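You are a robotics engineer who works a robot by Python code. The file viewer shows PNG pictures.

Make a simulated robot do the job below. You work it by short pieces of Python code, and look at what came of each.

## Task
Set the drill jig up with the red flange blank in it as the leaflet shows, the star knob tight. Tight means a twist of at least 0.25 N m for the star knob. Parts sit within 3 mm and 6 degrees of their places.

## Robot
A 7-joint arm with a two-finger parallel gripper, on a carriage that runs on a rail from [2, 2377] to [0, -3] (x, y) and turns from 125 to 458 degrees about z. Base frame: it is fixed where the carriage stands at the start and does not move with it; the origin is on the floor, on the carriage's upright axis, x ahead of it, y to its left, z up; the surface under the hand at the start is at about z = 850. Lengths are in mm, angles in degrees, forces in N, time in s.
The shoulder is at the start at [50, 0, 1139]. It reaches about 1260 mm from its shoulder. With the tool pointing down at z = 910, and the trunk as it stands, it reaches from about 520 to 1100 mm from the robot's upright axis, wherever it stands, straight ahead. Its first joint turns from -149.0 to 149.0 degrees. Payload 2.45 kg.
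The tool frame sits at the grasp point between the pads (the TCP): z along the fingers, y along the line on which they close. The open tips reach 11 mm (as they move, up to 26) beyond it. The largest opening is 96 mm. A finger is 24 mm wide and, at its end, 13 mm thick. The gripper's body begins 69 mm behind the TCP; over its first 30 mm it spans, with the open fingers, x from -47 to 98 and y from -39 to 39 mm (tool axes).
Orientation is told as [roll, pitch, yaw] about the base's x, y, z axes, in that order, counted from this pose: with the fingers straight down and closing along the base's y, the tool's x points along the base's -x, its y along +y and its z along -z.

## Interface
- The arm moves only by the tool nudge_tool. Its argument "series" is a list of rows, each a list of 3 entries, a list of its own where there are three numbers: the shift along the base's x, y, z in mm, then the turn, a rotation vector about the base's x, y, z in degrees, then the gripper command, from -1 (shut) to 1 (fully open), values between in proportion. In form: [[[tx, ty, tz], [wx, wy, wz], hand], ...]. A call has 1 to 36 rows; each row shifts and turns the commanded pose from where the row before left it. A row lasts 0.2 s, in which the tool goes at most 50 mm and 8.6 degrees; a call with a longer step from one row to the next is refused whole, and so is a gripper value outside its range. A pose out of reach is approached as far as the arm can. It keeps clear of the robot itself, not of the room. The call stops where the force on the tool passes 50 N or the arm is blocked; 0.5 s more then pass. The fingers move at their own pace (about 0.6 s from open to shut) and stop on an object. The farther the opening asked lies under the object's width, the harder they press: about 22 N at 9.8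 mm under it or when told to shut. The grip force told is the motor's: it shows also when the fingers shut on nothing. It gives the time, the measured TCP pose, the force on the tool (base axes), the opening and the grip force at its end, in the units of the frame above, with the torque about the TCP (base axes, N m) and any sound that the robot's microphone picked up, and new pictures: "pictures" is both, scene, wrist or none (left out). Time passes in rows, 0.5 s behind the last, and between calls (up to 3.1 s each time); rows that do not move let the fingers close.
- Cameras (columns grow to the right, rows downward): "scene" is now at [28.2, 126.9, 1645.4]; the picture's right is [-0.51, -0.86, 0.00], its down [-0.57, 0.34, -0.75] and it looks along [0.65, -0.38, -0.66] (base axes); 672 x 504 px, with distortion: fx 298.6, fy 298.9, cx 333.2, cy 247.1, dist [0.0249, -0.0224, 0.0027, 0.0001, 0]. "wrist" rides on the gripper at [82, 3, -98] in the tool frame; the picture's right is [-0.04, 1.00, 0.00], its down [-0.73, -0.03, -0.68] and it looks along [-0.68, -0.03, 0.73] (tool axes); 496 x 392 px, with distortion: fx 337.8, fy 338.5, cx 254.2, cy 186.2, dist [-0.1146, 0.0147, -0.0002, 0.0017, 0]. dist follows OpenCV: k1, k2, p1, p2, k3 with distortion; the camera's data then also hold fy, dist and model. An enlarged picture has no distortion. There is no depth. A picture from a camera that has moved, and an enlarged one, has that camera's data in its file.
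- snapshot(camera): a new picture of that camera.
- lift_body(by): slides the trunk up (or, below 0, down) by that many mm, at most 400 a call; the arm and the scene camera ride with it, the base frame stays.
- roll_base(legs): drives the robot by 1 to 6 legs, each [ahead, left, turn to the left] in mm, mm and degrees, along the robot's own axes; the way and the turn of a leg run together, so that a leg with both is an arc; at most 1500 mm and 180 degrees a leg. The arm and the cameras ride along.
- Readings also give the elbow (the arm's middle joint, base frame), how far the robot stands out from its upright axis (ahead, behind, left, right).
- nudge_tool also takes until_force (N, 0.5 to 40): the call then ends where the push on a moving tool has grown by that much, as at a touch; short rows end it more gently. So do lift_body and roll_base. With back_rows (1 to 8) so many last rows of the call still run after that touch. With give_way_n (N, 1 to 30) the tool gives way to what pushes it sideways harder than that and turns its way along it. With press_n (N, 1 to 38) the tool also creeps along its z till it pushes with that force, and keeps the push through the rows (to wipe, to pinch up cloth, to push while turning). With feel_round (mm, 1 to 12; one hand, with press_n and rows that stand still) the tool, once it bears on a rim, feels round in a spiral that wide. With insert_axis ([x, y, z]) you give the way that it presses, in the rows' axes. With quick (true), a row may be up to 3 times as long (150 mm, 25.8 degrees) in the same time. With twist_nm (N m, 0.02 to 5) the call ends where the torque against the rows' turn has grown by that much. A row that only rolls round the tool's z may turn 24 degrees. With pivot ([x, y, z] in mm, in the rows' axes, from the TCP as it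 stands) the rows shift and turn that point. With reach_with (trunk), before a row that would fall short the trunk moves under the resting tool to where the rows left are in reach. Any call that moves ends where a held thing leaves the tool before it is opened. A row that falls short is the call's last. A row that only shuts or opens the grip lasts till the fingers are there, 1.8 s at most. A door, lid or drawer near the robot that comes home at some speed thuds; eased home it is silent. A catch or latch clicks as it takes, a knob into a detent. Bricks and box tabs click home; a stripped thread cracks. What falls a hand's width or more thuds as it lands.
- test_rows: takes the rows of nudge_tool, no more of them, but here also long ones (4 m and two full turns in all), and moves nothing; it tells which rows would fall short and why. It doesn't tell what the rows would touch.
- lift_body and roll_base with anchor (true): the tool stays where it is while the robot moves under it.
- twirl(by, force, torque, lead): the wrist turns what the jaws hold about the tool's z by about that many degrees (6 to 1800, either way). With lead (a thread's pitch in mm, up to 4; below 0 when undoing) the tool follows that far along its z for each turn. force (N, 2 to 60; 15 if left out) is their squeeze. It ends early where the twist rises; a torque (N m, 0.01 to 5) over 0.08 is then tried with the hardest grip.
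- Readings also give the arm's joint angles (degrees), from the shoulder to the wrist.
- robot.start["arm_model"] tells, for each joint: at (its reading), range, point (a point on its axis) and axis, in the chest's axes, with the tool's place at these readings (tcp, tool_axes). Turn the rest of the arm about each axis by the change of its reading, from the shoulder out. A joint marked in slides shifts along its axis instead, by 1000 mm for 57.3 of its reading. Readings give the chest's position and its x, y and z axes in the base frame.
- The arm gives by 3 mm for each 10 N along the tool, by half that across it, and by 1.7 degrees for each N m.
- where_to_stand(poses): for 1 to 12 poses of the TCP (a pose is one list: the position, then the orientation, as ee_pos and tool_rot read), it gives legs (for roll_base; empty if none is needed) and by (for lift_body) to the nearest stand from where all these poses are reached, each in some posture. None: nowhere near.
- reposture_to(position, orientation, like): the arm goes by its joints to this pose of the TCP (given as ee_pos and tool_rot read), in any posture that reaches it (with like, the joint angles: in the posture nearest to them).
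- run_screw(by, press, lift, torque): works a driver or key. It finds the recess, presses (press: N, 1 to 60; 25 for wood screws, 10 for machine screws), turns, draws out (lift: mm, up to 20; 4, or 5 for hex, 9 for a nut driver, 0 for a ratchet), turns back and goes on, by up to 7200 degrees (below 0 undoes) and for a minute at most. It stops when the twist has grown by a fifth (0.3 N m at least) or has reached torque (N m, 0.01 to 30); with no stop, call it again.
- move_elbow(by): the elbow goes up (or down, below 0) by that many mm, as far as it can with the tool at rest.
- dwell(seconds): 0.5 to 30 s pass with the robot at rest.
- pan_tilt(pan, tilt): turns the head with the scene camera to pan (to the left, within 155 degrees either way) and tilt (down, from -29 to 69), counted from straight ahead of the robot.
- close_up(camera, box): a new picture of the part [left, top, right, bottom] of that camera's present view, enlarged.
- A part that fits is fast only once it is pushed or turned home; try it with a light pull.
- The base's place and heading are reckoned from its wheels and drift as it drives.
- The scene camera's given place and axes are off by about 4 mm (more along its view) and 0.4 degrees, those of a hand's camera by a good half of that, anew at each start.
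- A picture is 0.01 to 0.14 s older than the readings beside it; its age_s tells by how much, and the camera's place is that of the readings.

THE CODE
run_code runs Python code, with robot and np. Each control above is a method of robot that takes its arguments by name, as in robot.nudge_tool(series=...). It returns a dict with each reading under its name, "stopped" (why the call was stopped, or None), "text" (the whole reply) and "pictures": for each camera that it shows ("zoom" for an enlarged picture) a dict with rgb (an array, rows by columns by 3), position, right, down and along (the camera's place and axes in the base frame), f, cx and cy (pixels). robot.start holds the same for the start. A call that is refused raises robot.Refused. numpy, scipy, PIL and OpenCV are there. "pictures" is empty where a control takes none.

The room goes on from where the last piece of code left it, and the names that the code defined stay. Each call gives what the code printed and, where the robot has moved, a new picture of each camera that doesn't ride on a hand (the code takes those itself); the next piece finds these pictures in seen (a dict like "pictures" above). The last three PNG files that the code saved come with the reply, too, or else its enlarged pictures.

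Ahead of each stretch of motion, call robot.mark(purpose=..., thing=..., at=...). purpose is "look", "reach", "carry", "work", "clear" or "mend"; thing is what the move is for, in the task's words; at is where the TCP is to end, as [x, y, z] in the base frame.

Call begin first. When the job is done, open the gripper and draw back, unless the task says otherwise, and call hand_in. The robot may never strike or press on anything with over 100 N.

Request:
begin()

```text
The code runs in /workdir/runs/start0.
t: 0.0
ee_pos: [700.4, -161.5, 1165.1]
tool_rot: [0.0, 0.0, -0.1]
contact_force: [-0.6, -0.9, 0.0]
moment: [0.01, 0.0, 0.02]
opening: 96.4
finger_force: 0.1
joint angles: [13.9, 109.9, 7.1, 7.4, 0.0, -109.9, -13.9]
elbow: [607.6, -137.0, 1347.0]
trunk travel left (down, up): [-644.0, 66.0]
robot x, y, heading: [-0.0, 0.0, -0.1]
stands out: [748.0, 267.0, 2587.0, 231.0]
chest position: [0.9, -0.8, 1138.1]
chest axes: [[1.0, 0.0, 0.0], [0.0, 1.0, 0.0], [0.0, 0.0, 1.0]]
head pan, tilt: [-30.5, 41.5]
at 0 s; pictures: scene
```

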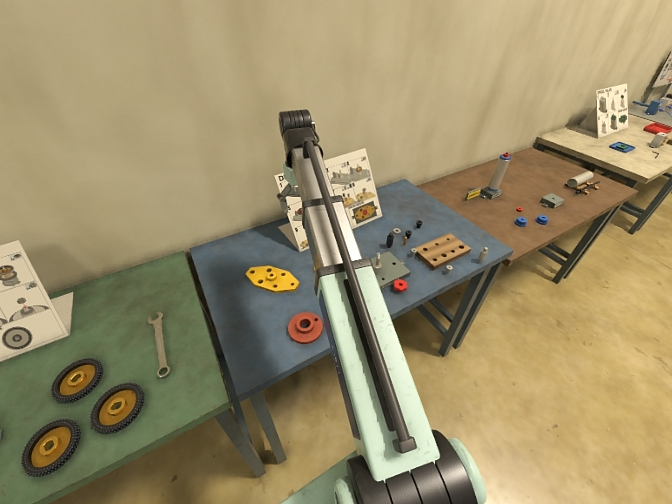

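```python
from PIL import Image
import cv2
print(robot.start.keys())
print(robot.start['arm_model'])
def save(p,name):
    Image.fromarray(p['rgb']).save(name)
r=robot.snapshot(camera='wrist'); print(r['text']); w0=r['pictures']['wrist']; save(w0,'w0.png')
print({k:v for k,v in w0.items() if k!='rgb'})
r=robot.close_up(camera='scene',box=[265,135,395,255]); z=r['pictures']['zoom']; save(z,'z1.png');print({k:v for k,v in z.items() if k!='rgb'})
r=robot.close_up(camera='scene',box=[360,200,500,305]); z2=r['pictures']['zoom']; save(z2,'z2.png')
```

```text
dict_keys(['stopped', 'text', 't', 'ee_pos', 'tool_rot', 'contact_force', 'moment', 'opening', 'finger_force', 'joint angles', 'elbow', 'trunk travel left (down, up)', 'robot x, y, heading', 'stands out', 'chest position', 'chest axes', 'head pan, tilt', 'pictures', 'arm_model'])
{'at': [13.9, 109.91, 7.13, 7.36, 0.0, -109.91, -13.9], 'range': [[-147.0, 147.0], [38.0, 138.0], [0.0, 17.0], [0.0, 17.0], [-164.0, 164.0], [-115.0, 115.0], [-172.0, 172.0]], 'point': [[50.0, 0.0, -130.0], [50.0, 0.0, 0.0], [473.9, -104.9, 158.2], [609.5, -138.4, 208.7], [609.5, -138.4, 208.7], [700.8, -161.0, 242.8], [700.8, -161.0, 177.8]], 'axis': [[0.0, 0.0, -1.0], [-0.2402, -0.9707, 0.0], [0.9127, -0.2258, 0.3405], [0.9127, -0.2258, 0.3405], [0.9127, -0.2258, 0.3405], [-0.2402, -0.9707, 0.0], [0.0, 0.0, -1.0]], 'slides': [False, False, True, True, False, False, False], 'tcp': [700.8, -161.0, 26.2], 'tool_axes': [[-1.0, 0.0, 0.0], [0.0, 1.0, 0.0], [0.0, 0.0, -1.0]]}
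taken
{'position': array([ 618.1, -157.7, 1263. ]), 'right': array([0.0397, 0.9992, 0.0012]), 'down': array([ 0.733 , -0.03  ,  0.6796]), 'along': array([ 0.6791, -0.0261, -0.7336]), 'f': 337.8, 'cx': 254.2, 'cy': 186.2, 'fy': 338.5, 'dist': array([-0.1146,  0.0147, -0.0002,  0.0017,  0.    ]), 'model': 'radial', 'age_s': 0.025}
{'position': array([  28.2,  126.9, 1645.4]), 'right': array([-0.5076, -0.8616,  0.    ]), 'down': array([-0.5708,  0.3363, -0.749 ]), 'along': array([ 0.6453, -0.3802, -0.6626]), 'f': 1259.0, 'cx': 349.3, 'cy': 472.2, 'age_s': 0.04}
at 0 s; pictures: w0.png, z1.png, z2.png
```

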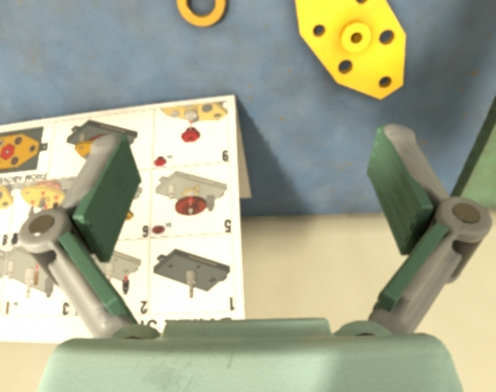

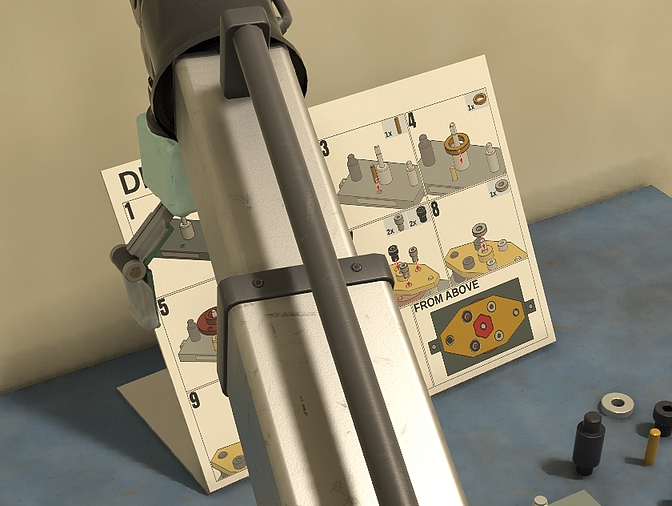

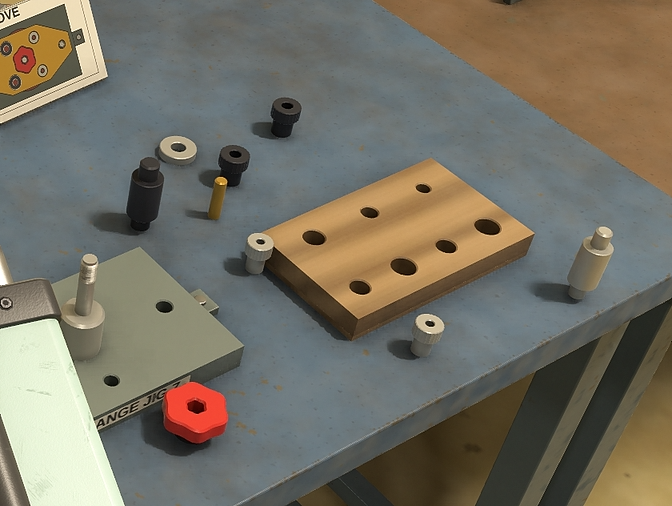

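```python
def zoom(cam,box,name,rot=False):
    z=robot.close_up(camera=cam,box=box)['pictures']['zoom']
    im=z['rgb']
    if rot: im=im[::-1,::-1]
    Image.fromarray(np.ascontiguousarray(im)).save(name)
    return z
zoom('wrist',[120,220,250,330],'a.png',True)
zoom('wrist',[120,90,250,240],'b.png',True)
zoom('wrist',[0,100,150,330],'c.png',True)
```

```text
at 0 s; pictures: a.png, b.png, c.png
```

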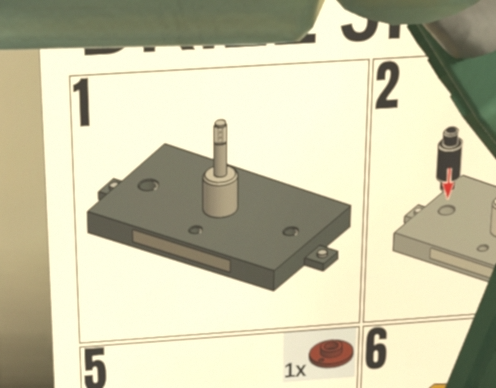

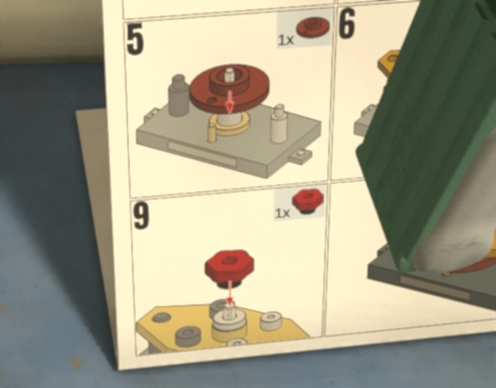

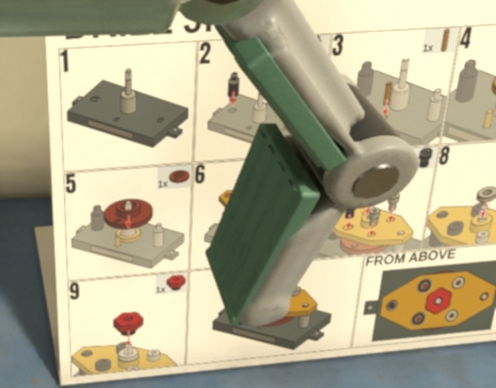

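```python
zoom('scene',[322,150,372,187],'a.png')
zoom('scene',[328,175,378,212],'b.png')
zoom('scene',[340,195,386,229],'c.png')
```

```text
at 0 s; pictures: a.png, b.png, c.png
```

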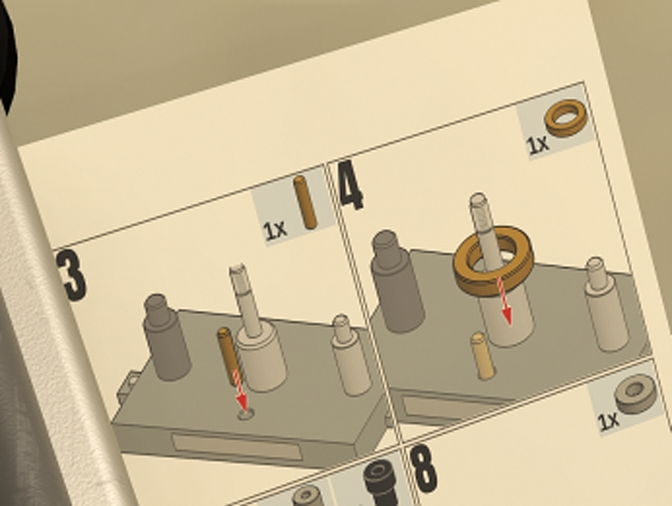

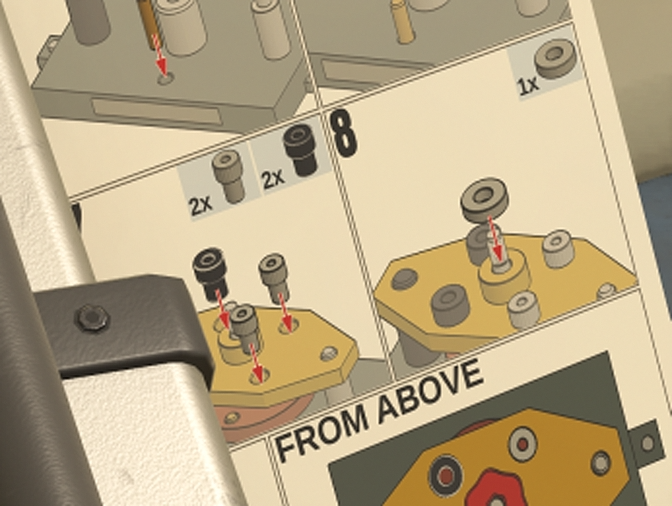

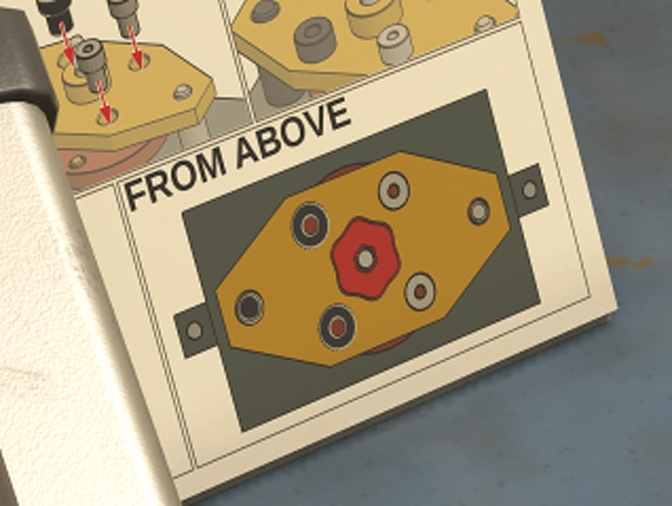

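```python
def ray(p,u,v):
    if 'dist' in p and p.get('dist') is not None:
        K=np.array([[p['f'],0,p['cx']],[0,p.get('fy',p['f']),p['cy']],[0,0,1]])
        x,y=cv2.undistortPoints(np.array([[[u,v]]],float),K,np.array(p['dist']))[0,0]
    else:
        x=(u-p['cx'])/p['f']; y=(v-p['cy'])/p.get('fy',p['f'])
    d=np.array(p['right'])*x+np.array(p['down'])*y+np.array(p['along'])
    return np.array(p['position'],float),d/np.linalg.norm(d)
def onz(p,u,v,z):
    o,d=ray(p,u,v); return o+d*(z-o[2])/d[2]
def proj(p,X):
    X=np.atleast_2d(X)-np.array(p['position'])
    c=np.stack([X@p['right'],X@p['down'],X@p['along']],1)
    x=c[:,0]/c[:,2]; y=c[:,1]/c[:,2]
    if p.get('dist') is not None:
        k1,k2,p1,p2,k3=p['dist']; r2=x*x+y*y; s=1+k1*r2+k2*r2**2+k3*r2**3
        x,y=x*s+2*p1*x*y+p2*(r2+2*x*x), y*s+p1*(r2+2*y*y)+2*p2*x*y
    return np.stack([p['f']*x+p['cx'],p.get('fy',p['f'])*y+p['cy']],1)
np.set_printoptions(precision=1,suppress=True)
s0=robot.snapshot(camera='scene')['pictures']['scene']
for n,(u,v) in dict(blackpillar=(140,226),pin=(215,216),silverpillar=(577,295),bb1=(232,181),bb2=(283,132),sb1=(255,268),sb2=(421,351),washer=(178,155),knob=(195,435),basecorner=(241,367),post=(82,350)).items():
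    print(n,onz(z2,u,v,850))
for n,(u,v) in dict(plate=(271,279),flange=(305,328),c1=(240,400),c2=(512,250),c3=(405,179),c4=(190,248),leafL=(300,252),leafR=(382,216)).items():
    print(n,onz(s0,u,v,850))
S0={}
S0['plate']=zoom('scene',[236,252,306,304],'a.png')
S0['flange']=zoom('scene',[272,302,342,354],'b.png')
S0['base']=zoom('scene',[360,243,430,296],'c.png')
```

```text
blackpillar [ 690.3 -523.5  850. ]
pin [ 668.3 -585.8  850. ]
silverpillar [ 449.5 -769.7  850. ]
bb1 [ 696.4 -629.   850. ]
bb2 [ 726.  -714.8  850. ]
sb1 [ 602.6 -571.4  850. ]
sb2 [ 468.5 -617.4  850. ]
washer [ 748.1 -612.   850. ]
knob [ 491.4 -415.4  850. ]
basecorner [ 525.3 -488.4  850. ]
post [ 600.1 -396.1  850. ]
plate [767.7 -50.2 850. ]
flange [524.3 -64.9 850. ]
c1 [420.2 170.2 850. ]
c2 [ 430.3 -931.1  850. ]
c3 [1084.7 -946.2  850. ]
c4 [1089.3  165.2  850. ]
leafL [ 844.3 -201.9  850. ]
leafR [ 874.2 -629.5  850. ]
at 0 s; pictures: a.png, b.png, c.png
```

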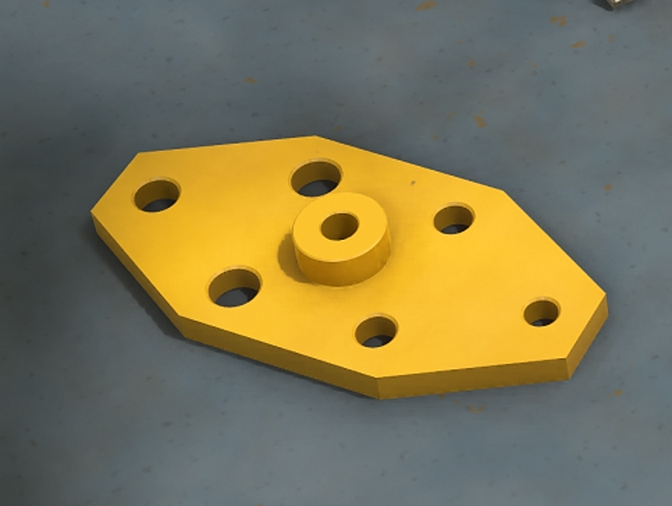

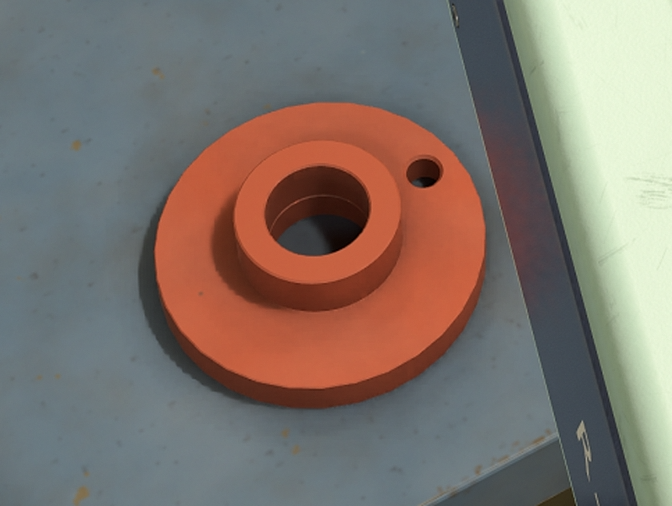

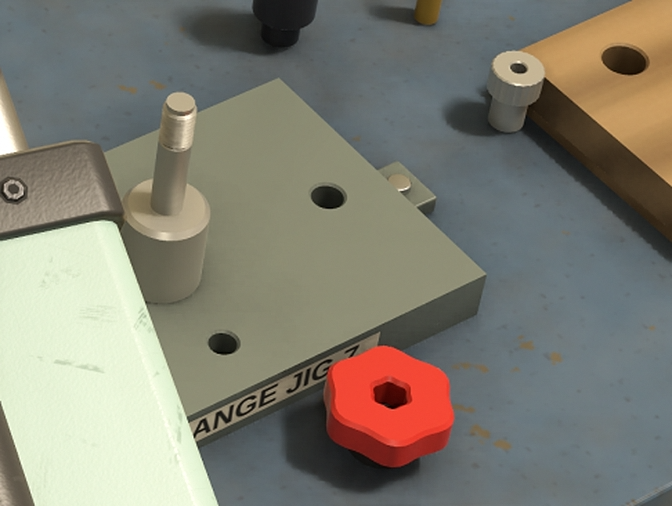

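```python
S0['small']=zoom('scene',[376,213,432,255],'a.png')
S0['right']=zoom('scene',[438,238,496,281],'b.png')
S0['mid']=zoom('scene',[395,228,451,270],'c.png')
W0={}
W0['ring']=robot.close_up(camera='wrist',box=[160,0,250,70])['pictures']['zoom']
W0['plate']=robot.close_up(camera='wrist',box=[280,0,420,110])['pictures']['zoom']
```

```text
at 0 s; pictures: a.png, b.png, c.png
```

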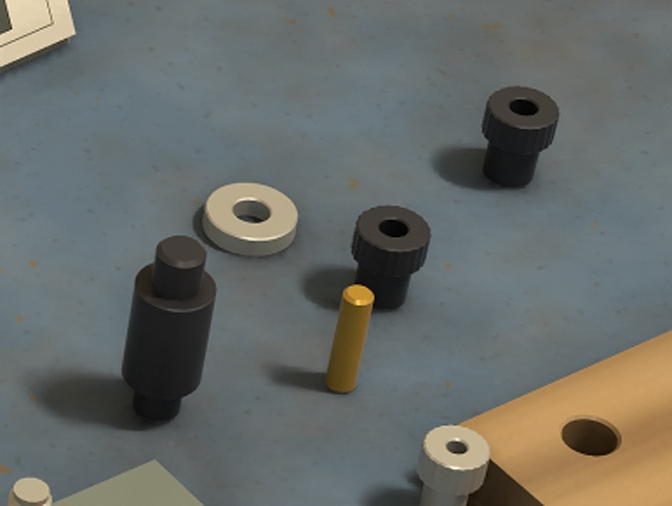

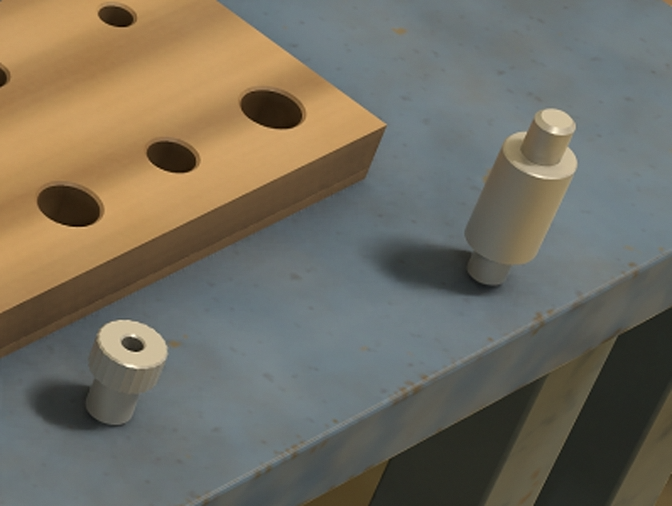

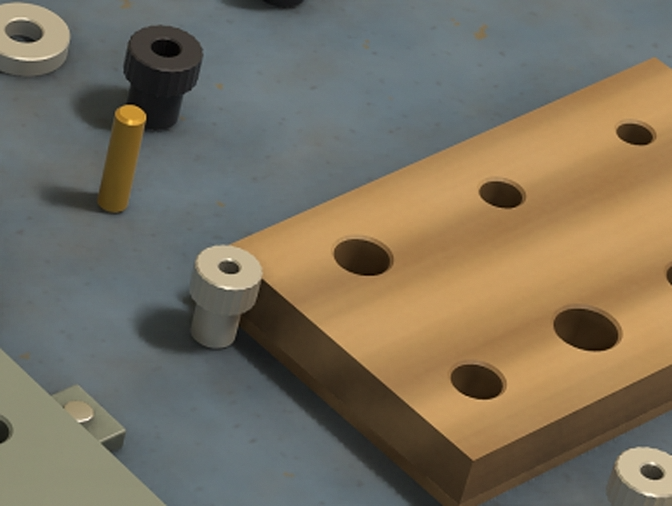

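```python
from scipy.optimize import least_squares
from scipy.ndimage import map_coordinates, gaussian_filter
from scipy.spatial.transform import Rotation as Rot
import pickle
def onz_many(p,uv,z):
    uv=np.asarray(uv,float)
    if p.get('dist') is not None:
        K=np.array([[p['f'],0,p['cx']],[0,p.get('fy',p['f']),p['cy']],[0,0,1]])
        xy=cv2.undistortPoints(uv[:,None,:],K,np.array(p['dist']))[:,0]
    else:
        xy=np.stack([(uv[:,0]-p['cx'])/p['f'],(uv[:,1]-p['cy'])/p.get('fy',p['f'])],1)
    d=xy[:,:1]*p['right']+xy[:,1:]*p['down']+p['along']
    return p['position']+d*((z-p['position'][2])/d[:,2:3])
def circ(c,r,t): return np.stack([c[0]+r*np.cos(t),c[1]+r*np.sin(t),np.full(len(t),c[2])],1)
def edgefit(p,c,r,arcs=((0,360),),ws=(8,4,2.5),fixr=False,sig=1.0):
    # arcs in degrees, 0 = far side from camera, 180 = near side
    c=np.array(c,float)
    im=[gaussian_filter(np.sqrt(p['rgb'][:,:,k].astype(float)+4),sig) for k in range(3)]
    H,W=im[0].shape
    a0=np.arctan2(c[1]-p['position'][1],c[0]-p['position'][0])
    t=a0+np.radians(np.concatenate([np.arange(a,b,4.0) for a,b in arcs]))
    for w in ws:
        q=proj(p,circ(c,r,t)); q2=proj(p,circ(c,r,t+1e-3)); tg=q2-q; tg/=np.linalg.norm(tg,axis=1)[:,None]
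        n=np.stack([tg[:,1],-tg[:,0]],1)
        s=np.arange(-w-.5,w+.51,.25)
        P=q[:,None,:]+n[:,None,:]*s[None,:,None]
        g=np.sqrt(sum(np.gradient(map_coordinates(i,[P[...,1],P[...,0]],order=3,mode='nearest'),axis=1)**2 for i in im))
        k=np.argmax(g*np.exp(-.5*(s/(1.5*w))**2),1)
        e=P[np.arange(len(t)),k]; st=g[np.arange(len(t)),k]
        ok=(k>0)&(k<len(s)-1)&(e[:,0]>2)&(e[:,0]<W-3)&(e[:,1]>2)&(e[:,1]<H-3)&(st>.25*np.median(st))
        e=e[ok]; X=onz_many(p,e,c[2])
        px=np.linalg.norm(c-p['position'])/p['f']
        f=lambda v: np.hypot(X[:,0]-v[0],X[:,1]-v[1])-(r if fixr else v[2])
        sol=least_squares(f,[c[0],c[1],r],loss='cauchy',f_scale=px*.7)
        c[:2]=sol.x[:2]
        if not fixr: r=sol.x[2]
    res=f(sol.x); inl=np.abs(res)<1.8*px
    return dict(p=p,c=c,r=r,e=e[inl],rms=float(np.sqrt(np.mean(res[inl]**2))),n=int(inl.sum()),N=len(t))
def show(p,fits,name,scale=1,extra=()):
    im=cv2.resize(p['rgb'],None,fx=scale,fy=scale,interpolation=cv2.INTER_CUBIC).copy()
    S=lambda q:((np.asarray(q)+.5)*scale-.5)
    for f in fits:
        q=S(proj(p,circ(f['c'],f['r'],np.linspace(0,2*np.pi,90))))
        cv2.polylines(im,[np.round(q*16).astype(np.int32)],True,(0,255,0),1,cv2.LINE_AA,4)
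        for e in f.get('e',[]): cv2.circle(im,tuple(int(round(a)) for a in S(e)),1,(255,0,255),-1)
    for c,r in extra:
        q=S(proj(p,circ(c,r,np.linspace(0,2*np.pi,90))))
        cv2.polylines(im,[np.round(q*16).astype(np.int32)],True,(0,255,255),1,cv2.LINE_AA,4)
    if name: Image.fromarray(im).save(name)
    return im
def pf(n,f): print(n,np.round(f['c'],2).tolist(),'r %.2f rms %.2f n %d/%d'%(f['r'],f['rms'],f['n'],f['N']))
def fitpx(p,u,v,z,r,**k): return edgefit(p,onz(p,u,v,z),r,**k)
def height(p,base_uv,top_uv,z0=850):
    b=onz(p,*base_uv,z0); o,d=ray(p,*top_uv); t=((b-o)[:2]@d[:2])/(d[:2]@d[:2]); return b,(o+t*d)
p=S0['small']
print('black pillar',height(p,(156,404),(181,252)),height(p,(156,404),(175,287)),height(p,(156,404),(161,372)))
print('pin',height(p,(342,383),(358,295)))
print('bb2',height(p,(508,170),(524,106)),height(p,(508,170),(518,130)))
print('bb1',height(p,(381,292),(394,228)))
print('mm/px',np.linalg.norm(np.array([690,-523,890])-p['position'])/p['f'])
p=S0['right']
print('silver pillar',height(p,(486,272),(555,121)),height(p,(486,272),(540,157)),height(p,(486,272),(500,241)))
print('sb2',height(p,(110,408),(133,343)))
p=S0['base']
print('base',height(p,(477,314),(487,275)))
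print('post',height(p,(161,270),(167,210),870),height(p,(161,270),(180,103),870))
F={}
F['holeR']=fitpx(p,328,196,870,7);F['holeP']=fitpx(p,224,343,870,5.5);F['stud']=fitpx(p,180,103,960,5)
for n,f in F.items(): pf(n,f)
show(p,F.values(),'a.png')
p=S0['plate'];FP={}
print('plate',height(p,(380,399),(378,377)))
for n,(u,v,z,r) in dict(A=(157,194,862,9),B1=(316,177,862,9),B2=(234,286,862,9),S1=(454,217,862,7.5),S2=(376,330,862,7.5),E=(542,312,862,7),hub=(340,226,878,17),hh=(340,226,878,7)).items():
    FP[n]=fitpx(p,u,v,z,r);pf(n,FP[n])
show(p,FP.values(),'b.png')
p=S0['flange'];FF={}
for n,(u,v,z,r) in dict(disc=(320,243,862,50),hub=(318,211,878,25),bore=(318,210,878,16),ph=(424,171,862,5.5)).items():
    FF[n]=fitpx(p,u,v,z,r,ws=(14,6,3));pf(n,FF[n])
show(p,FF.values(),'c.png')
```

```text
black pillar (array([ 691.7, -524.6,  850. ]), array([ 691.7, -524.6,  915.3])) (array([ 691.7, -524.6,  850. ]), array([ 691.8, -524.5,  900.7])) (array([ 691.7, -524.6,  850. ]), array([ 691.8, -524.5,  864.1]))
pin (array([ 668.4, -585.3,  850. ]), array([ 668.9, -584.8,  888.3]))
bb2 (array([ 728.2, -714.4,  850. ]), array([ 728. , -714.6,  878.8])) (array([ 728.2, -714.4,  850. ]), array([ 728.1, -714.5,  868.1]))
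bb1 (array([ 698.5, -628.7,  850. ]), array([ 698.7, -628.6,  878.3]))
mm/px 0.33274042394670467
silver pillar (array([ 450.8, -769.8,  850. ]), array([ 450.6, -769.9,  916.2])) (array([ 450.8, -769.8,  850. ]), array([ 450.3, -770. ,  901.1])) (array([ 450.8, -769.8,  850. ]), array([ 450.8, -769.8,  864. ]))
sb2 (array([ 469.4, -617.7,  850. ]), array([ 469.6, -617.6,  878.9]))
base (array([ 526.8, -488.5,  850. ]), array([ 526.7, -488.6,  871.4]))
post (array([ 591.8, -385.8,  870. ]), array([ 592.3, -385.2,  901.6])) (array([ 591.8, -385.8,  870. ]), array([ 592.7, -384.7,  955.2]))
holeR [590.67, -464.47, 870.0] r 6.29 rms 0.06 n 90/90
holeP [550.39, -382.74, 870.0] r 5.27 rms 0.07 n 90/90
stud [589.42, -381.82, 960.0] r 5.09 rms 0.09 n 81/90
plate (array([698.3, -39.4, 850. ]), array([698.1, -40.1, 861.7]))
A [822.85, -2.0, 862.0] r 8.32 rms 0.08 n 90/90
B1 [800.88, -56.9, 862.0] r 9.32 rms 0.05 n 90/90
B2 [764.01, -10.97, 862.0] r 9.31 rms 0.06 n 90/90
S1 [754.87, -93.23, 862.0] r 7.29 rms 0.09 n 90/90
S2 [718.09, -47.28, 862.0] r 7.31 rms 0.08 n 90/90
E [696.1, -102.14, 862.0] r 6.28 rms 0.06 n 90/90
hub [757.8, -51.74, 878.0] r 17.07 rms 0.18 n 81/90
hh [757.99, -51.69, 878.0] r 6.80 rms 0.04 n 90/90
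disc [521.16, -65.16, 862.0] r 52.36 rms 0.16 n 90/90
hub [520.82, -64.99, 878.0] r 26.12 rms 0.13 n 90/90
bore [520.98, -65.01, 878.0] r 16.43 rms 0.06 n 90/90
ph [526.51, -104.88, 862.0] r 5.48 rms 0.05 n 90/90
at 0 s; pictures: a.png, b.png, c.png
```

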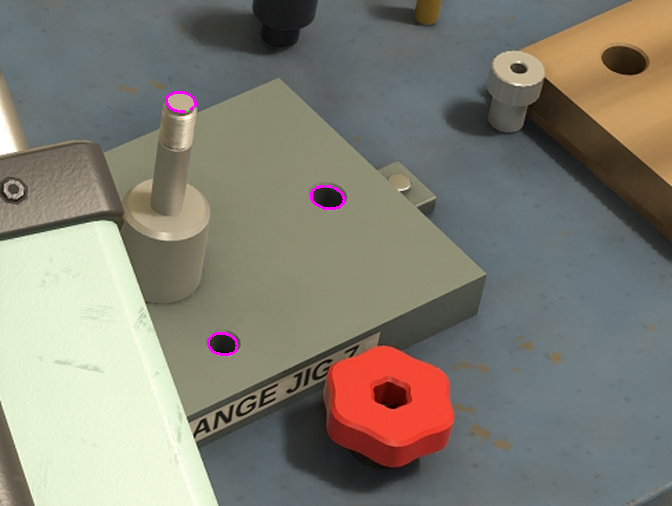

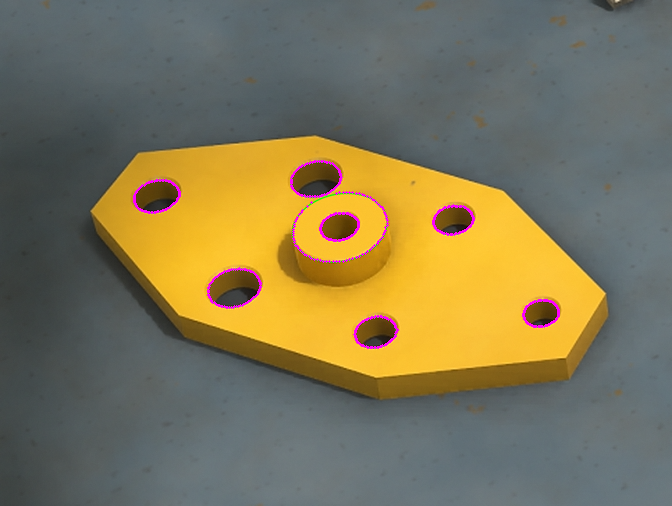

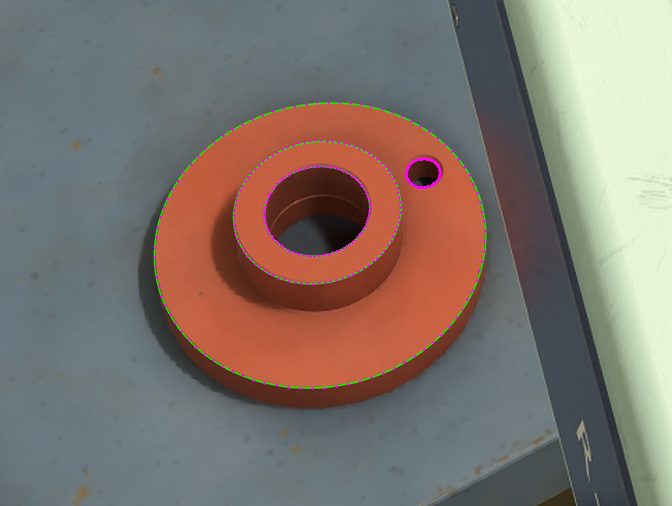

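```python
from scipy.interpolate import BSpline
ST=dict(robot.start); LOG=[]
def upd(r,quiet=False):
    global ST
    ST=r; LOG.append({k:v for k,v in r.items() if k!='pictures'})
    if not quiet:
        skip=('elbow','trunk','robot x','stands','chest','head')
        print(' | '.join(l for l in r['text'].split('\n') if not l.startswith(skip)), '| stopped',r['stopped'])
    return r
def pos(): return np.array(ST['ee_pos'],float)
def Rnow(): return Rot.from_euler('xyz',ST['tool_rot'],degrees=True)
def gcmd(o): return float(np.clip(o/48-1,-1,1))
GR=[1.0]
def curve(pts,rad=40):
    pts=[np.array(p,float) for p in pts]; out=[pts[0]]
    for i in range(1,len(pts)-1):
        a,b,c=pts[i-1:i+2]; rr=rad[i-1] if np.ndim(rad) else rad
        la=np.linalg.norm(b-a); lc=np.linalg.norm(c-b)
        ra=min(rr,la*(1 if i==1 else .5)); rc=min(rr*1.5,lc*(1 if i==len(pts)-2 else .5))
        p0=b+(a-b)/la*ra; p2=b+(c-b)/lc*rc
        for t in np.linspace(0,1,20): out.append((1-t)**2*p0+2*t*(1-t)*b+t*t*p2)
    out.append(pts[-1]); out=np.array(out)
    s=np.r_[0,np.cumsum(np.linalg.norm(np.diff(out,axis=0),axis=1))]
    return out,s
def plan(wps,yaw=None,op=None,v=42,acc=12,rad=40,rspan=(0,1),gspan=(0,.8),rp=(0,0),wmax=8.0,nmin=1):
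    P,s=curve([pos()]+list(wps),rad); L=s[-1]
    rv=np.zeros(3) if yaw is None else (Rot.from_euler('xyz',[rp[0],rp[1],yaw],degrees=True)*Rnow().inv()).as_rotvec(degrees=True)
    g0=GR[0]; g1=g0 if op is None else gcmd(op)
    for n in range(nmin,200):
        k=np.arange(n); w=np.minimum(np.minimum(acc*(k+.6),acc*(n-k-.4)),v)
        if w.sum()<L: continue
        u=np.r_[0,np.cumsum(w)]/w.sum()
        ur=np.clip((u-rspan[0])/(rspan[1]-rspan[0]),0,1)
        if np.diff(ur).max()*np.linalg.norm(rv)<=wmax: break
    Q=np.stack([np.interp(u*L,s,P[:,i]) for i in range(3)],1)
    ug=np.clip((u-gspan[0])/(gspan[1]-gspan[0]),0,1)
    return [[(Q[i+1]-Q[i]).tolist(),(rv*(ur[i+1]-ur[i])).tolist(),float(g0+(g1-g0)*ug[i+1])] for i in range(n)]
def run(rows,**k):
    r=robot.nudge_tool(series=rows,**k); GR[0]=rows[-1][2]; return upd(r)
def go(wps,nk={},**k):
    r=run(plan(wps,**k),**nk); print('  err',np.round(pos()-np.array(wps[-1]),2).tolist()); return r
def grip(o,n=1): return run([[[0,0,0],[0,0,0],gcmd(o)]]*n)
def wz(box): return robot.close_up(camera='wrist',box=[float(b) for b in box])['pictures']['zoom']
def snap(cam='wrist',name=None,scale=2):
    p=robot.snapshot(camera=cam)['pictures'][cam]
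    if name: show(p,[],name,scale)
    return p
def zat(cam,X,size,full=None):
    full=full or snap(cam); H,W=full['rgb'].shape[:2]
    u,v=proj(full,X)[0]; d=(np.array(X)-full['position'])@full['along']
    h=min(max(size*full['f']/d,H/8),H); w=h*W/H
    l=np.clip(u-w/2,0,W-w); t=np.clip(v-h/2,0,H-h)
    return robot.close_up(camera=cam,box=[int(l),int(t),int(l+w),int(t+h)])['pictures']['zoom']
# keep start views for later calibration
W0['full']=w0; W0['fl']=wz([10,120,170,280]); W0['fr']=wz([340,110,496,270]); W0['leaf']=wz([100,80,260,240]); ST0=dict(ST)
robot.mark(purpose='reach',thing='black pillar',at=[691,-524,900])
rows=plan([[696,-340,1070]],yaw=-55,op=70,gspan=(0,1)); print(len(rows))
run(rows)
wA=snap('wrist','a.png')
```

```text
11
t: 2.7 | ee_pos: [696.9, -339.0, 1069.9] | tool_rot: [0.1, 0.2, -55.1] | contact_force: [-1.0, 0.7, -0.6] | moment: [-0.03, 0.01, -0.01] | opening: 70.2 | finger_force: 0.0 | joint angles: [27.8, 101.4, 8.1, 8.3, 0.2, -101.6, 27.4] | joints allow a turn about the tool's z of: [140.0, -200.0] | stopped None
at 3 s; pictures: scene, a.png
```

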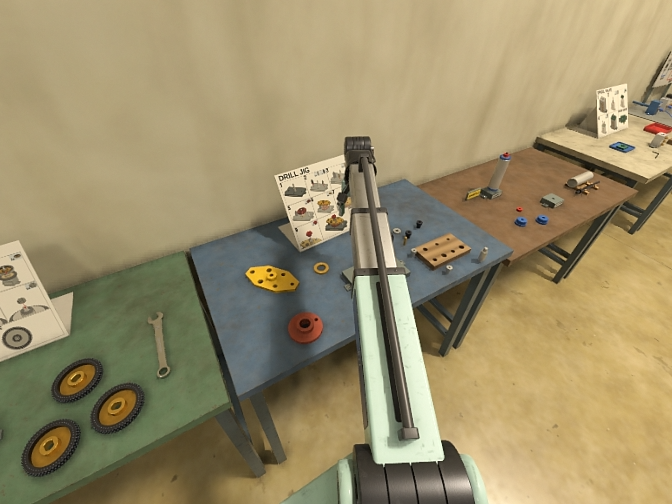

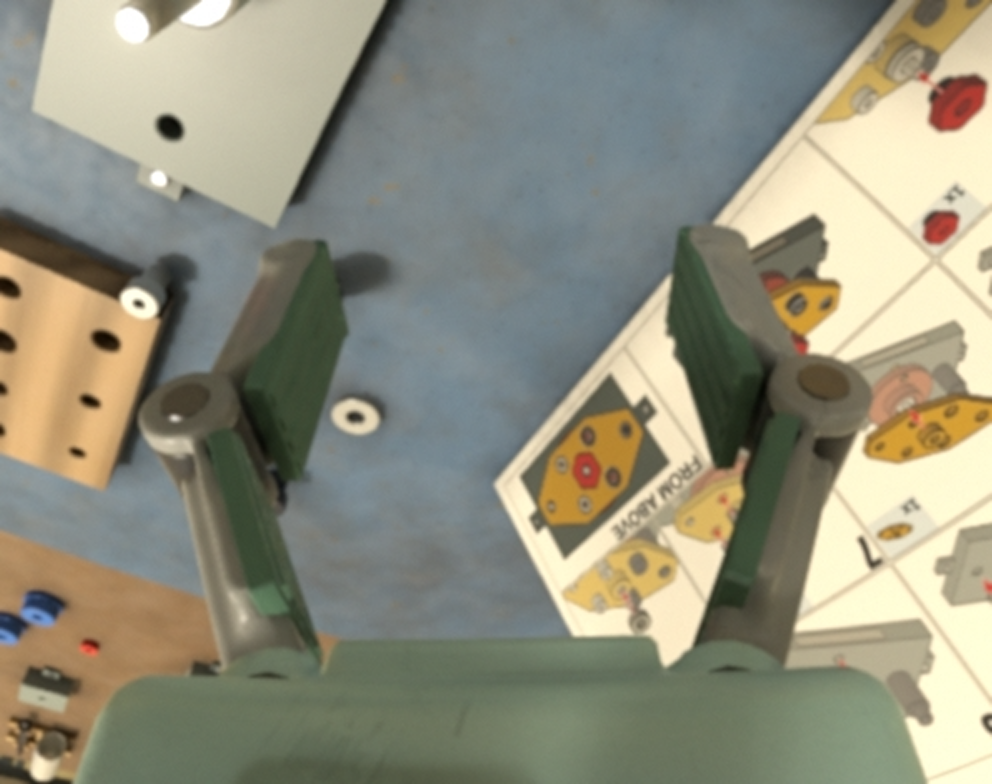

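```python
zoom('scene',[296,164,342,198],'a.png')
zoom('scene',[304,186,350,220],'b.png')
zoom('scene',[312,205,358,240],'c.png')
sA=snap('scene')
print({k:v for k,v in sA.items() if k!='rgb'})
S0['ring']=robot.close_up(camera='scene',box=[293,247,349,289])['pictures']['zoom']
STA=dict(ST)
WA=dict(full=wA,hole=wz([40,0,140,90]),sb1=wz([20,110,120,200]),washer=wz([140,175,220,240]),fl=wz([60,110,240,260]),fr=wz([290,100,470,250]),leaf=wz([380,0,496,140]),above=wz([240,170,370,290]),far=wz([0,270,100,392]),corner=wz([90,70,190,150]))
```

```text
{'position': array([  28.1,  126.9, 1645.4]), 'right': array([-0.5, -0.9,  0. ]), 'down': array([-0.6,  0.3, -0.7]), 'along': array([ 0.6, -0.4, -0.7]), 'f': 298.6, 'cx': 333.2, 'cy': 247.1, 'fy': 298.9, 'dist': array([ 0., -0.,  0.,  0.,  0.]), 'model': 'radial', 'age_s': 0.048}
at 3 s; pictures: a.png, b.png, c.png
```

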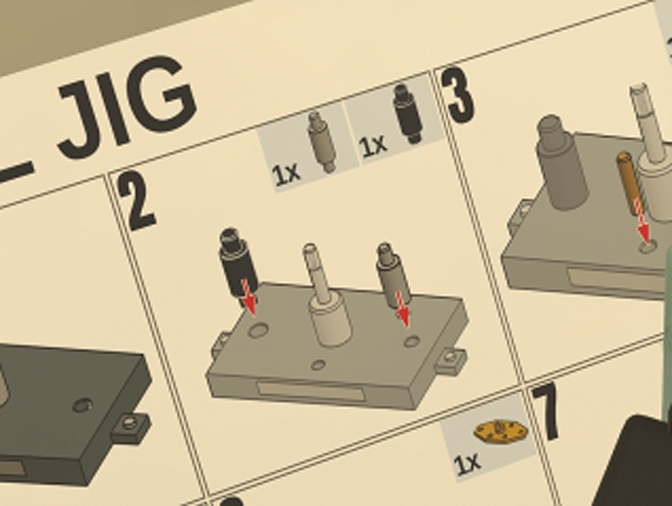

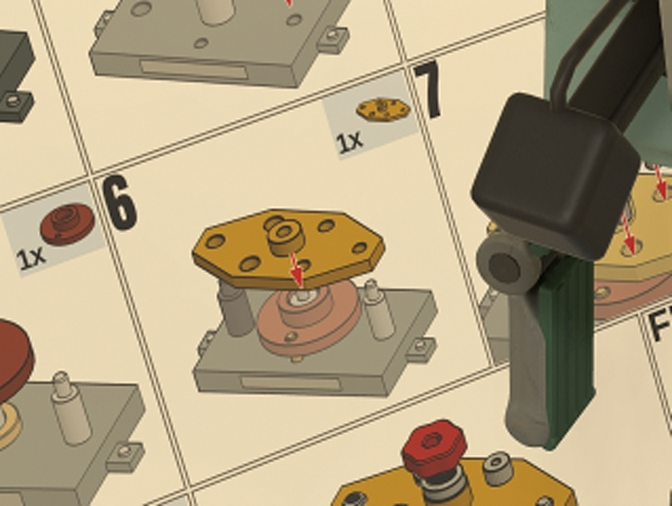

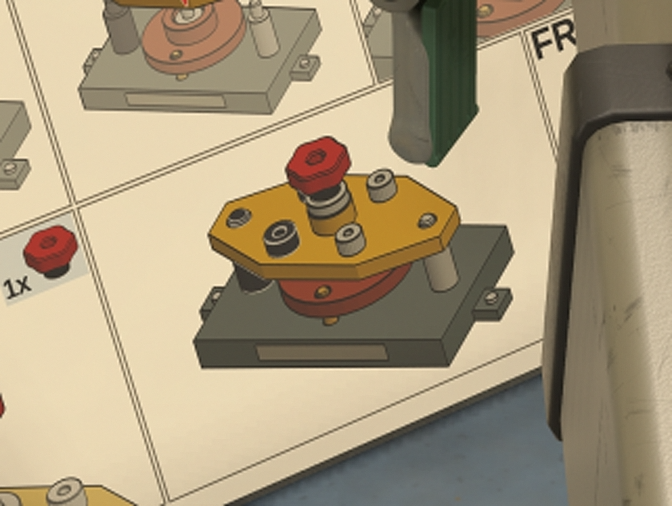

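```python
def tile(ims,name,cols=2,h=None):
    h=h or max(i.shape[0] for i in ims); ims=[cv2.resize(i,(int(i.shape[1]*h/i.shape[0]),h),interpolation=cv2.INTER_CUBIC) if i.shape[0]!=h else i for i in ims]
    w=max(i.shape[1] for i in ims); rows=(len(ims)+cols-1)//cols
    o=np.zeros((rows*h,cols*w,3),np.uint8)
    for k,i in enumerate(ims): o[(k//cols)*h:(k//cols+1)*h,(k%cols)*w:(k%cols)*w+i.shape[1]]=i
    Image.fromarray(o).save(name)
def tri(obs):
    A=np.zeros((3,3));b=np.zeros(3);L=[]
    for f in obs:
        o=f['p']['position'];d=f['c']-o;d=d/np.linalg.norm(d);M=np.eye(3)-np.outer(d,d);A+=M;b+=M@o;L.append((M,o))
    X=np.linalg.solve(A,b);return X,[round(float(np.linalg.norm(M@(X-o))),2) for M,o in L]
OBS={}
def add(n,f): OBS.setdefault(n,[]).append(f); pf(n,f); return f
add('holeR',F['holeR']); f1=add('holeR',edgefit(WA['hole'],onz(wA,85,63.5,870),6.2,ws=(12,6,3)))
add('sb1h',fitpx(S0['mid'],229,267,879,3.3)); f2=add('sb1h',edgefit(WA['sb1'],onz(wA,69.5,151,879),3.2))
add('washerh',fitpx(S0['small'],252,210,858,6.7)); f3=add('washerh',edgefit(WA['washer'],onz(wA,177.5,208,858),6.7))
f4=add('ringh',edgefit(S0['ring'],onz(sA,321,267,858),16.5,ws=(14,6,3)))
f5=add('ringh',edgefit(W0['ring'],onz(w0,201,3,858),16.5,ws=(14,6,3)))
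fs=[]
for n,(u,v) in dict(A=(385,82),B1=(345,66),B2=(386,37),S1=(319,30),hh=(356,38)).items():
    add('pl'+n,FP[n]); fs.append(add('pl'+n,edgefit(W0['plate'],onz(w0,u,v,FP[n]['c'][2]),FP[n]['r'])))
for n in OBS: print(n,tri(OBS[n]))
tile([show(f['p'],[f],None) for f in (f1,f2,f3,f4,f5)]+[show(W0['plate'],fs,None)],'a.png',3)
tile([W0['fl']['rgb'],W0['fr']['rgb'],WA['fl']['rgb'],WA['fr']['rgb']],'b.png')
print([x['rgb'].shape for x in (W0['fl'],W0['fr'],WA['fl'],WA['fr'])])
save(S0['ring'],'c.png')
```

```text
holeR [590.67, -464.47, 870.0] r 6.29 rms 0.06 n 90/90
holeR [583.8, -454.91, 870.0] r 6.13 rms 0.03 n 90/90
sb1h [602.76, -570.17, 879.0] r 3.15 rms 0.06 n 90/90
sb1h [596.38, -559.8, 879.0] r 3.02 rms 0.10 n 90/90
washerh [749.3, -611.58, 858.0] r 6.50 rms 0.10 n 90/90
washerh [741.75, -599.39, 858.0] r 6.36 rms 0.08 n 90/90
ringh [719.07, -228.65, 858.0] r 16.49 rms 0.10 n 89/90
ringh [712.84, -220.67, 858.0] r 16.14 rms 0.17 n 38/90
plA [822.85, -2.0, 862.0] r 8.32 rms 0.08 n 90/90
plA [813.92, 3.17, 862.0] r 8.07 rms 0.03 n 90/90
plB1 [800.88, -56.9, 862.0] r 9.32 rms 0.05 n 90/90
plB1 [792.44, -51.17, 862.0] r 9.04 rms 0.03 n 90/90
plB2 [764.01, -10.97, 862.0] r 9.31 rms 0.06 n 90/90
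plB2 [756.16, -6.18, 862.0] r 9.07 rms 0.03 n 90/90
plS1 [754.87, -93.23, 862.0] r 7.29 rms 0.09 n 90/90
plS1 [747.37, -87.38, 862.0] r 7.06 rms 0.06 n 90/90
plhh [757.99, -51.69, 878.0] r 6.80 rms 0.04 n 90/90
plhh [751.18, -47.21, 878.0] r 6.55 rms 0.07 n 90/90
holeR (array([ 584.6, -454.6,  877.1]), [3.54, 3.54])
sb1h (array([ 597. , -560.7,  883.6]), [3.91, 3.91])
washerh (array([ 742.2, -601.9,  861.8]), [4.52, 4.52])
ringh (array([ 709. , -220.8,  870.5]), [2.32, 2.32])
plA (array([809.2,  -0.6, 874. ]), [1.27, 1.27])
plB1 (array([787.2, -54.2, 875.2]), [0.64, 0.64])
plB2 (array([753.1,  -9.6, 872.7]), [0.82, 0.82])
plS1 (array([743.3, -89.6, 874.6]), [0.07, 0.07])
plhh (array([748.1, -49.7, 887.9]), [0.48, 0.48])
[(388, 496, 3), (388, 496, 3), (388, 496, 3), (388, 496, 3)]
at 3 s; pictures: b.png, c.png
```

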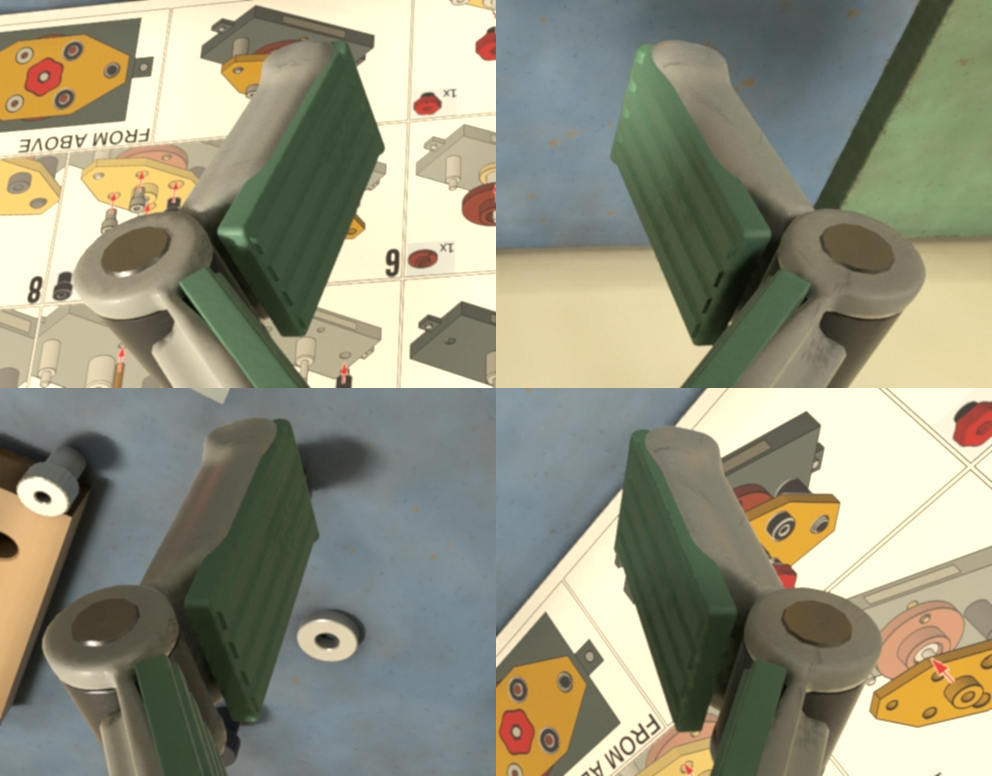

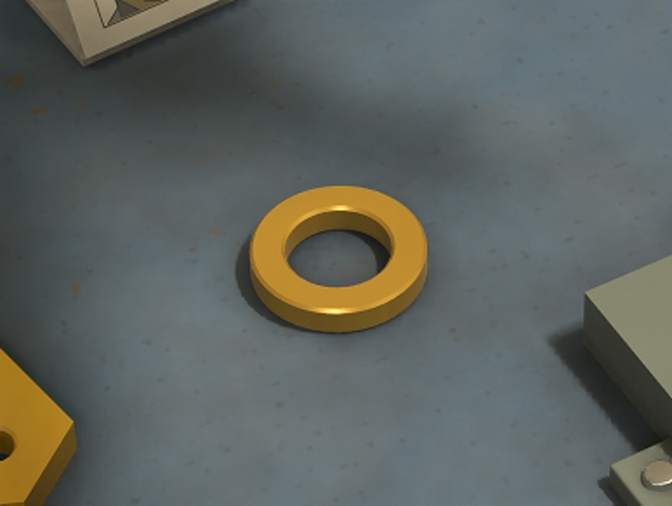

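```python
robot.mark(purpose='reach',thing='black pillar',at=[684.5,-514,900])
go([[685,-505,985],[684.5,-512,962]],yaw=-90,op=54,rad=60)
STB=dict(ST)
wB=snap('wrist','a.png')
```

```text
t: 5.0 | ee_pos: [684.3, -514.0, 962.1] | tool_rot: [-0.2, 0.0, -89.7] | contact_force: [-0.1, 0.0, -0.4] | moment: [0.03, 0.0, 0.0] | opening: 54.4 | finger_force: 0.1 | joint angles: [38.9, 92.8, 10.1, 10.3, -0.2, -92.9, 50.7] | joints allow a turn about the tool's z of: [120.0, -220.0] | stopped None
  err [-0.2, -2.0, 0.1]
at 5 s; pictures: scene, a.png
```

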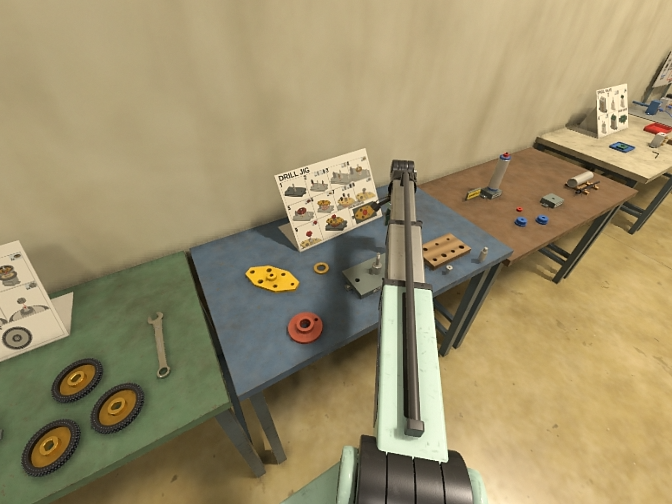

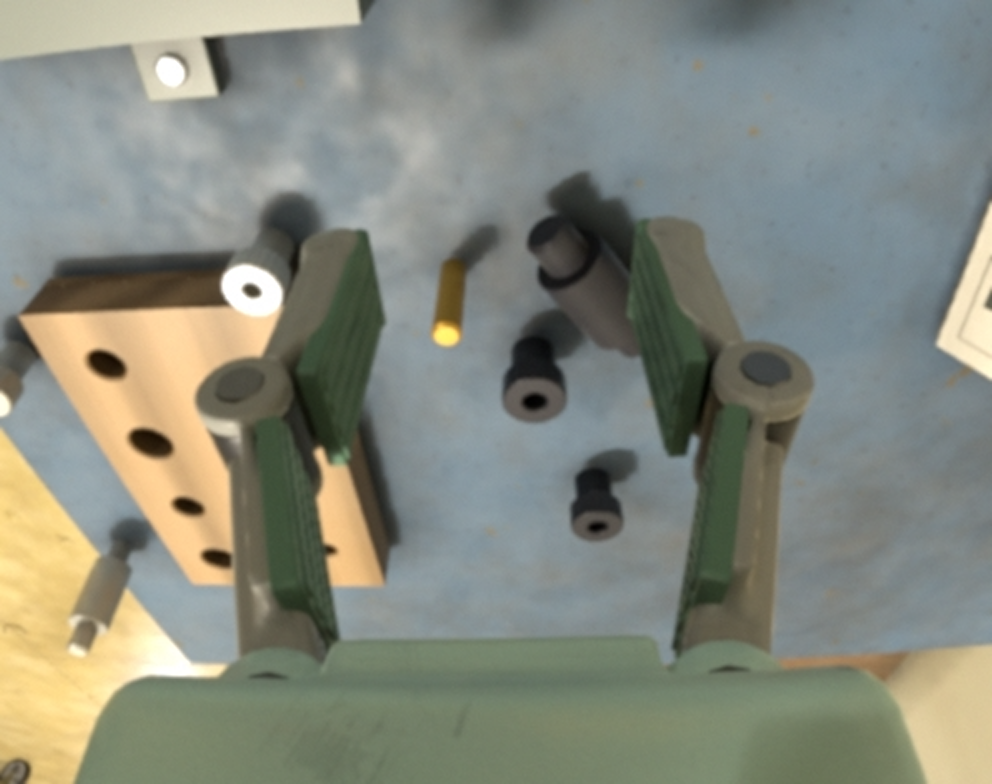

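```python
wB2=snap('wrist')
WB=dict(full=wB2,pil=wz([240,80,370,190]),sb1=wz([95,100,175,170]),pin=wz([185,115,265,185]),bb1=wz([228,155,308,220]),bb2=wz([258,220,338,285]),sp=wz([0,250,110,335]),tab=wz([50,0,130,65]),corner=wz([140,0,220,65]),fl=wz([80,105,240,240]),fr=wz([280,100,440,235]),wood=wz([0,130,200,300]))
save(WB['pil'],'a.png')
show(wB2,[],'b.png',2,extra=[((684.5,-514,850),8),((684.5,-514,916),8),((741.75,-599.4,858),15)])
show(wA,[],'c.png',2,extra=[((684.5,-514,850),8),((684.5,-514,916),8),((684.5,-514,900),13),((684.5,-514,864),13)])
print(onz(wB2,272,115,863),onz(wB2,312,170,863))
```

```text
[ 694.4 -548.8  863. ] [ 725.  -597.8  863. ]
at 6 s; pictures: a.png, b.png, c.png
```

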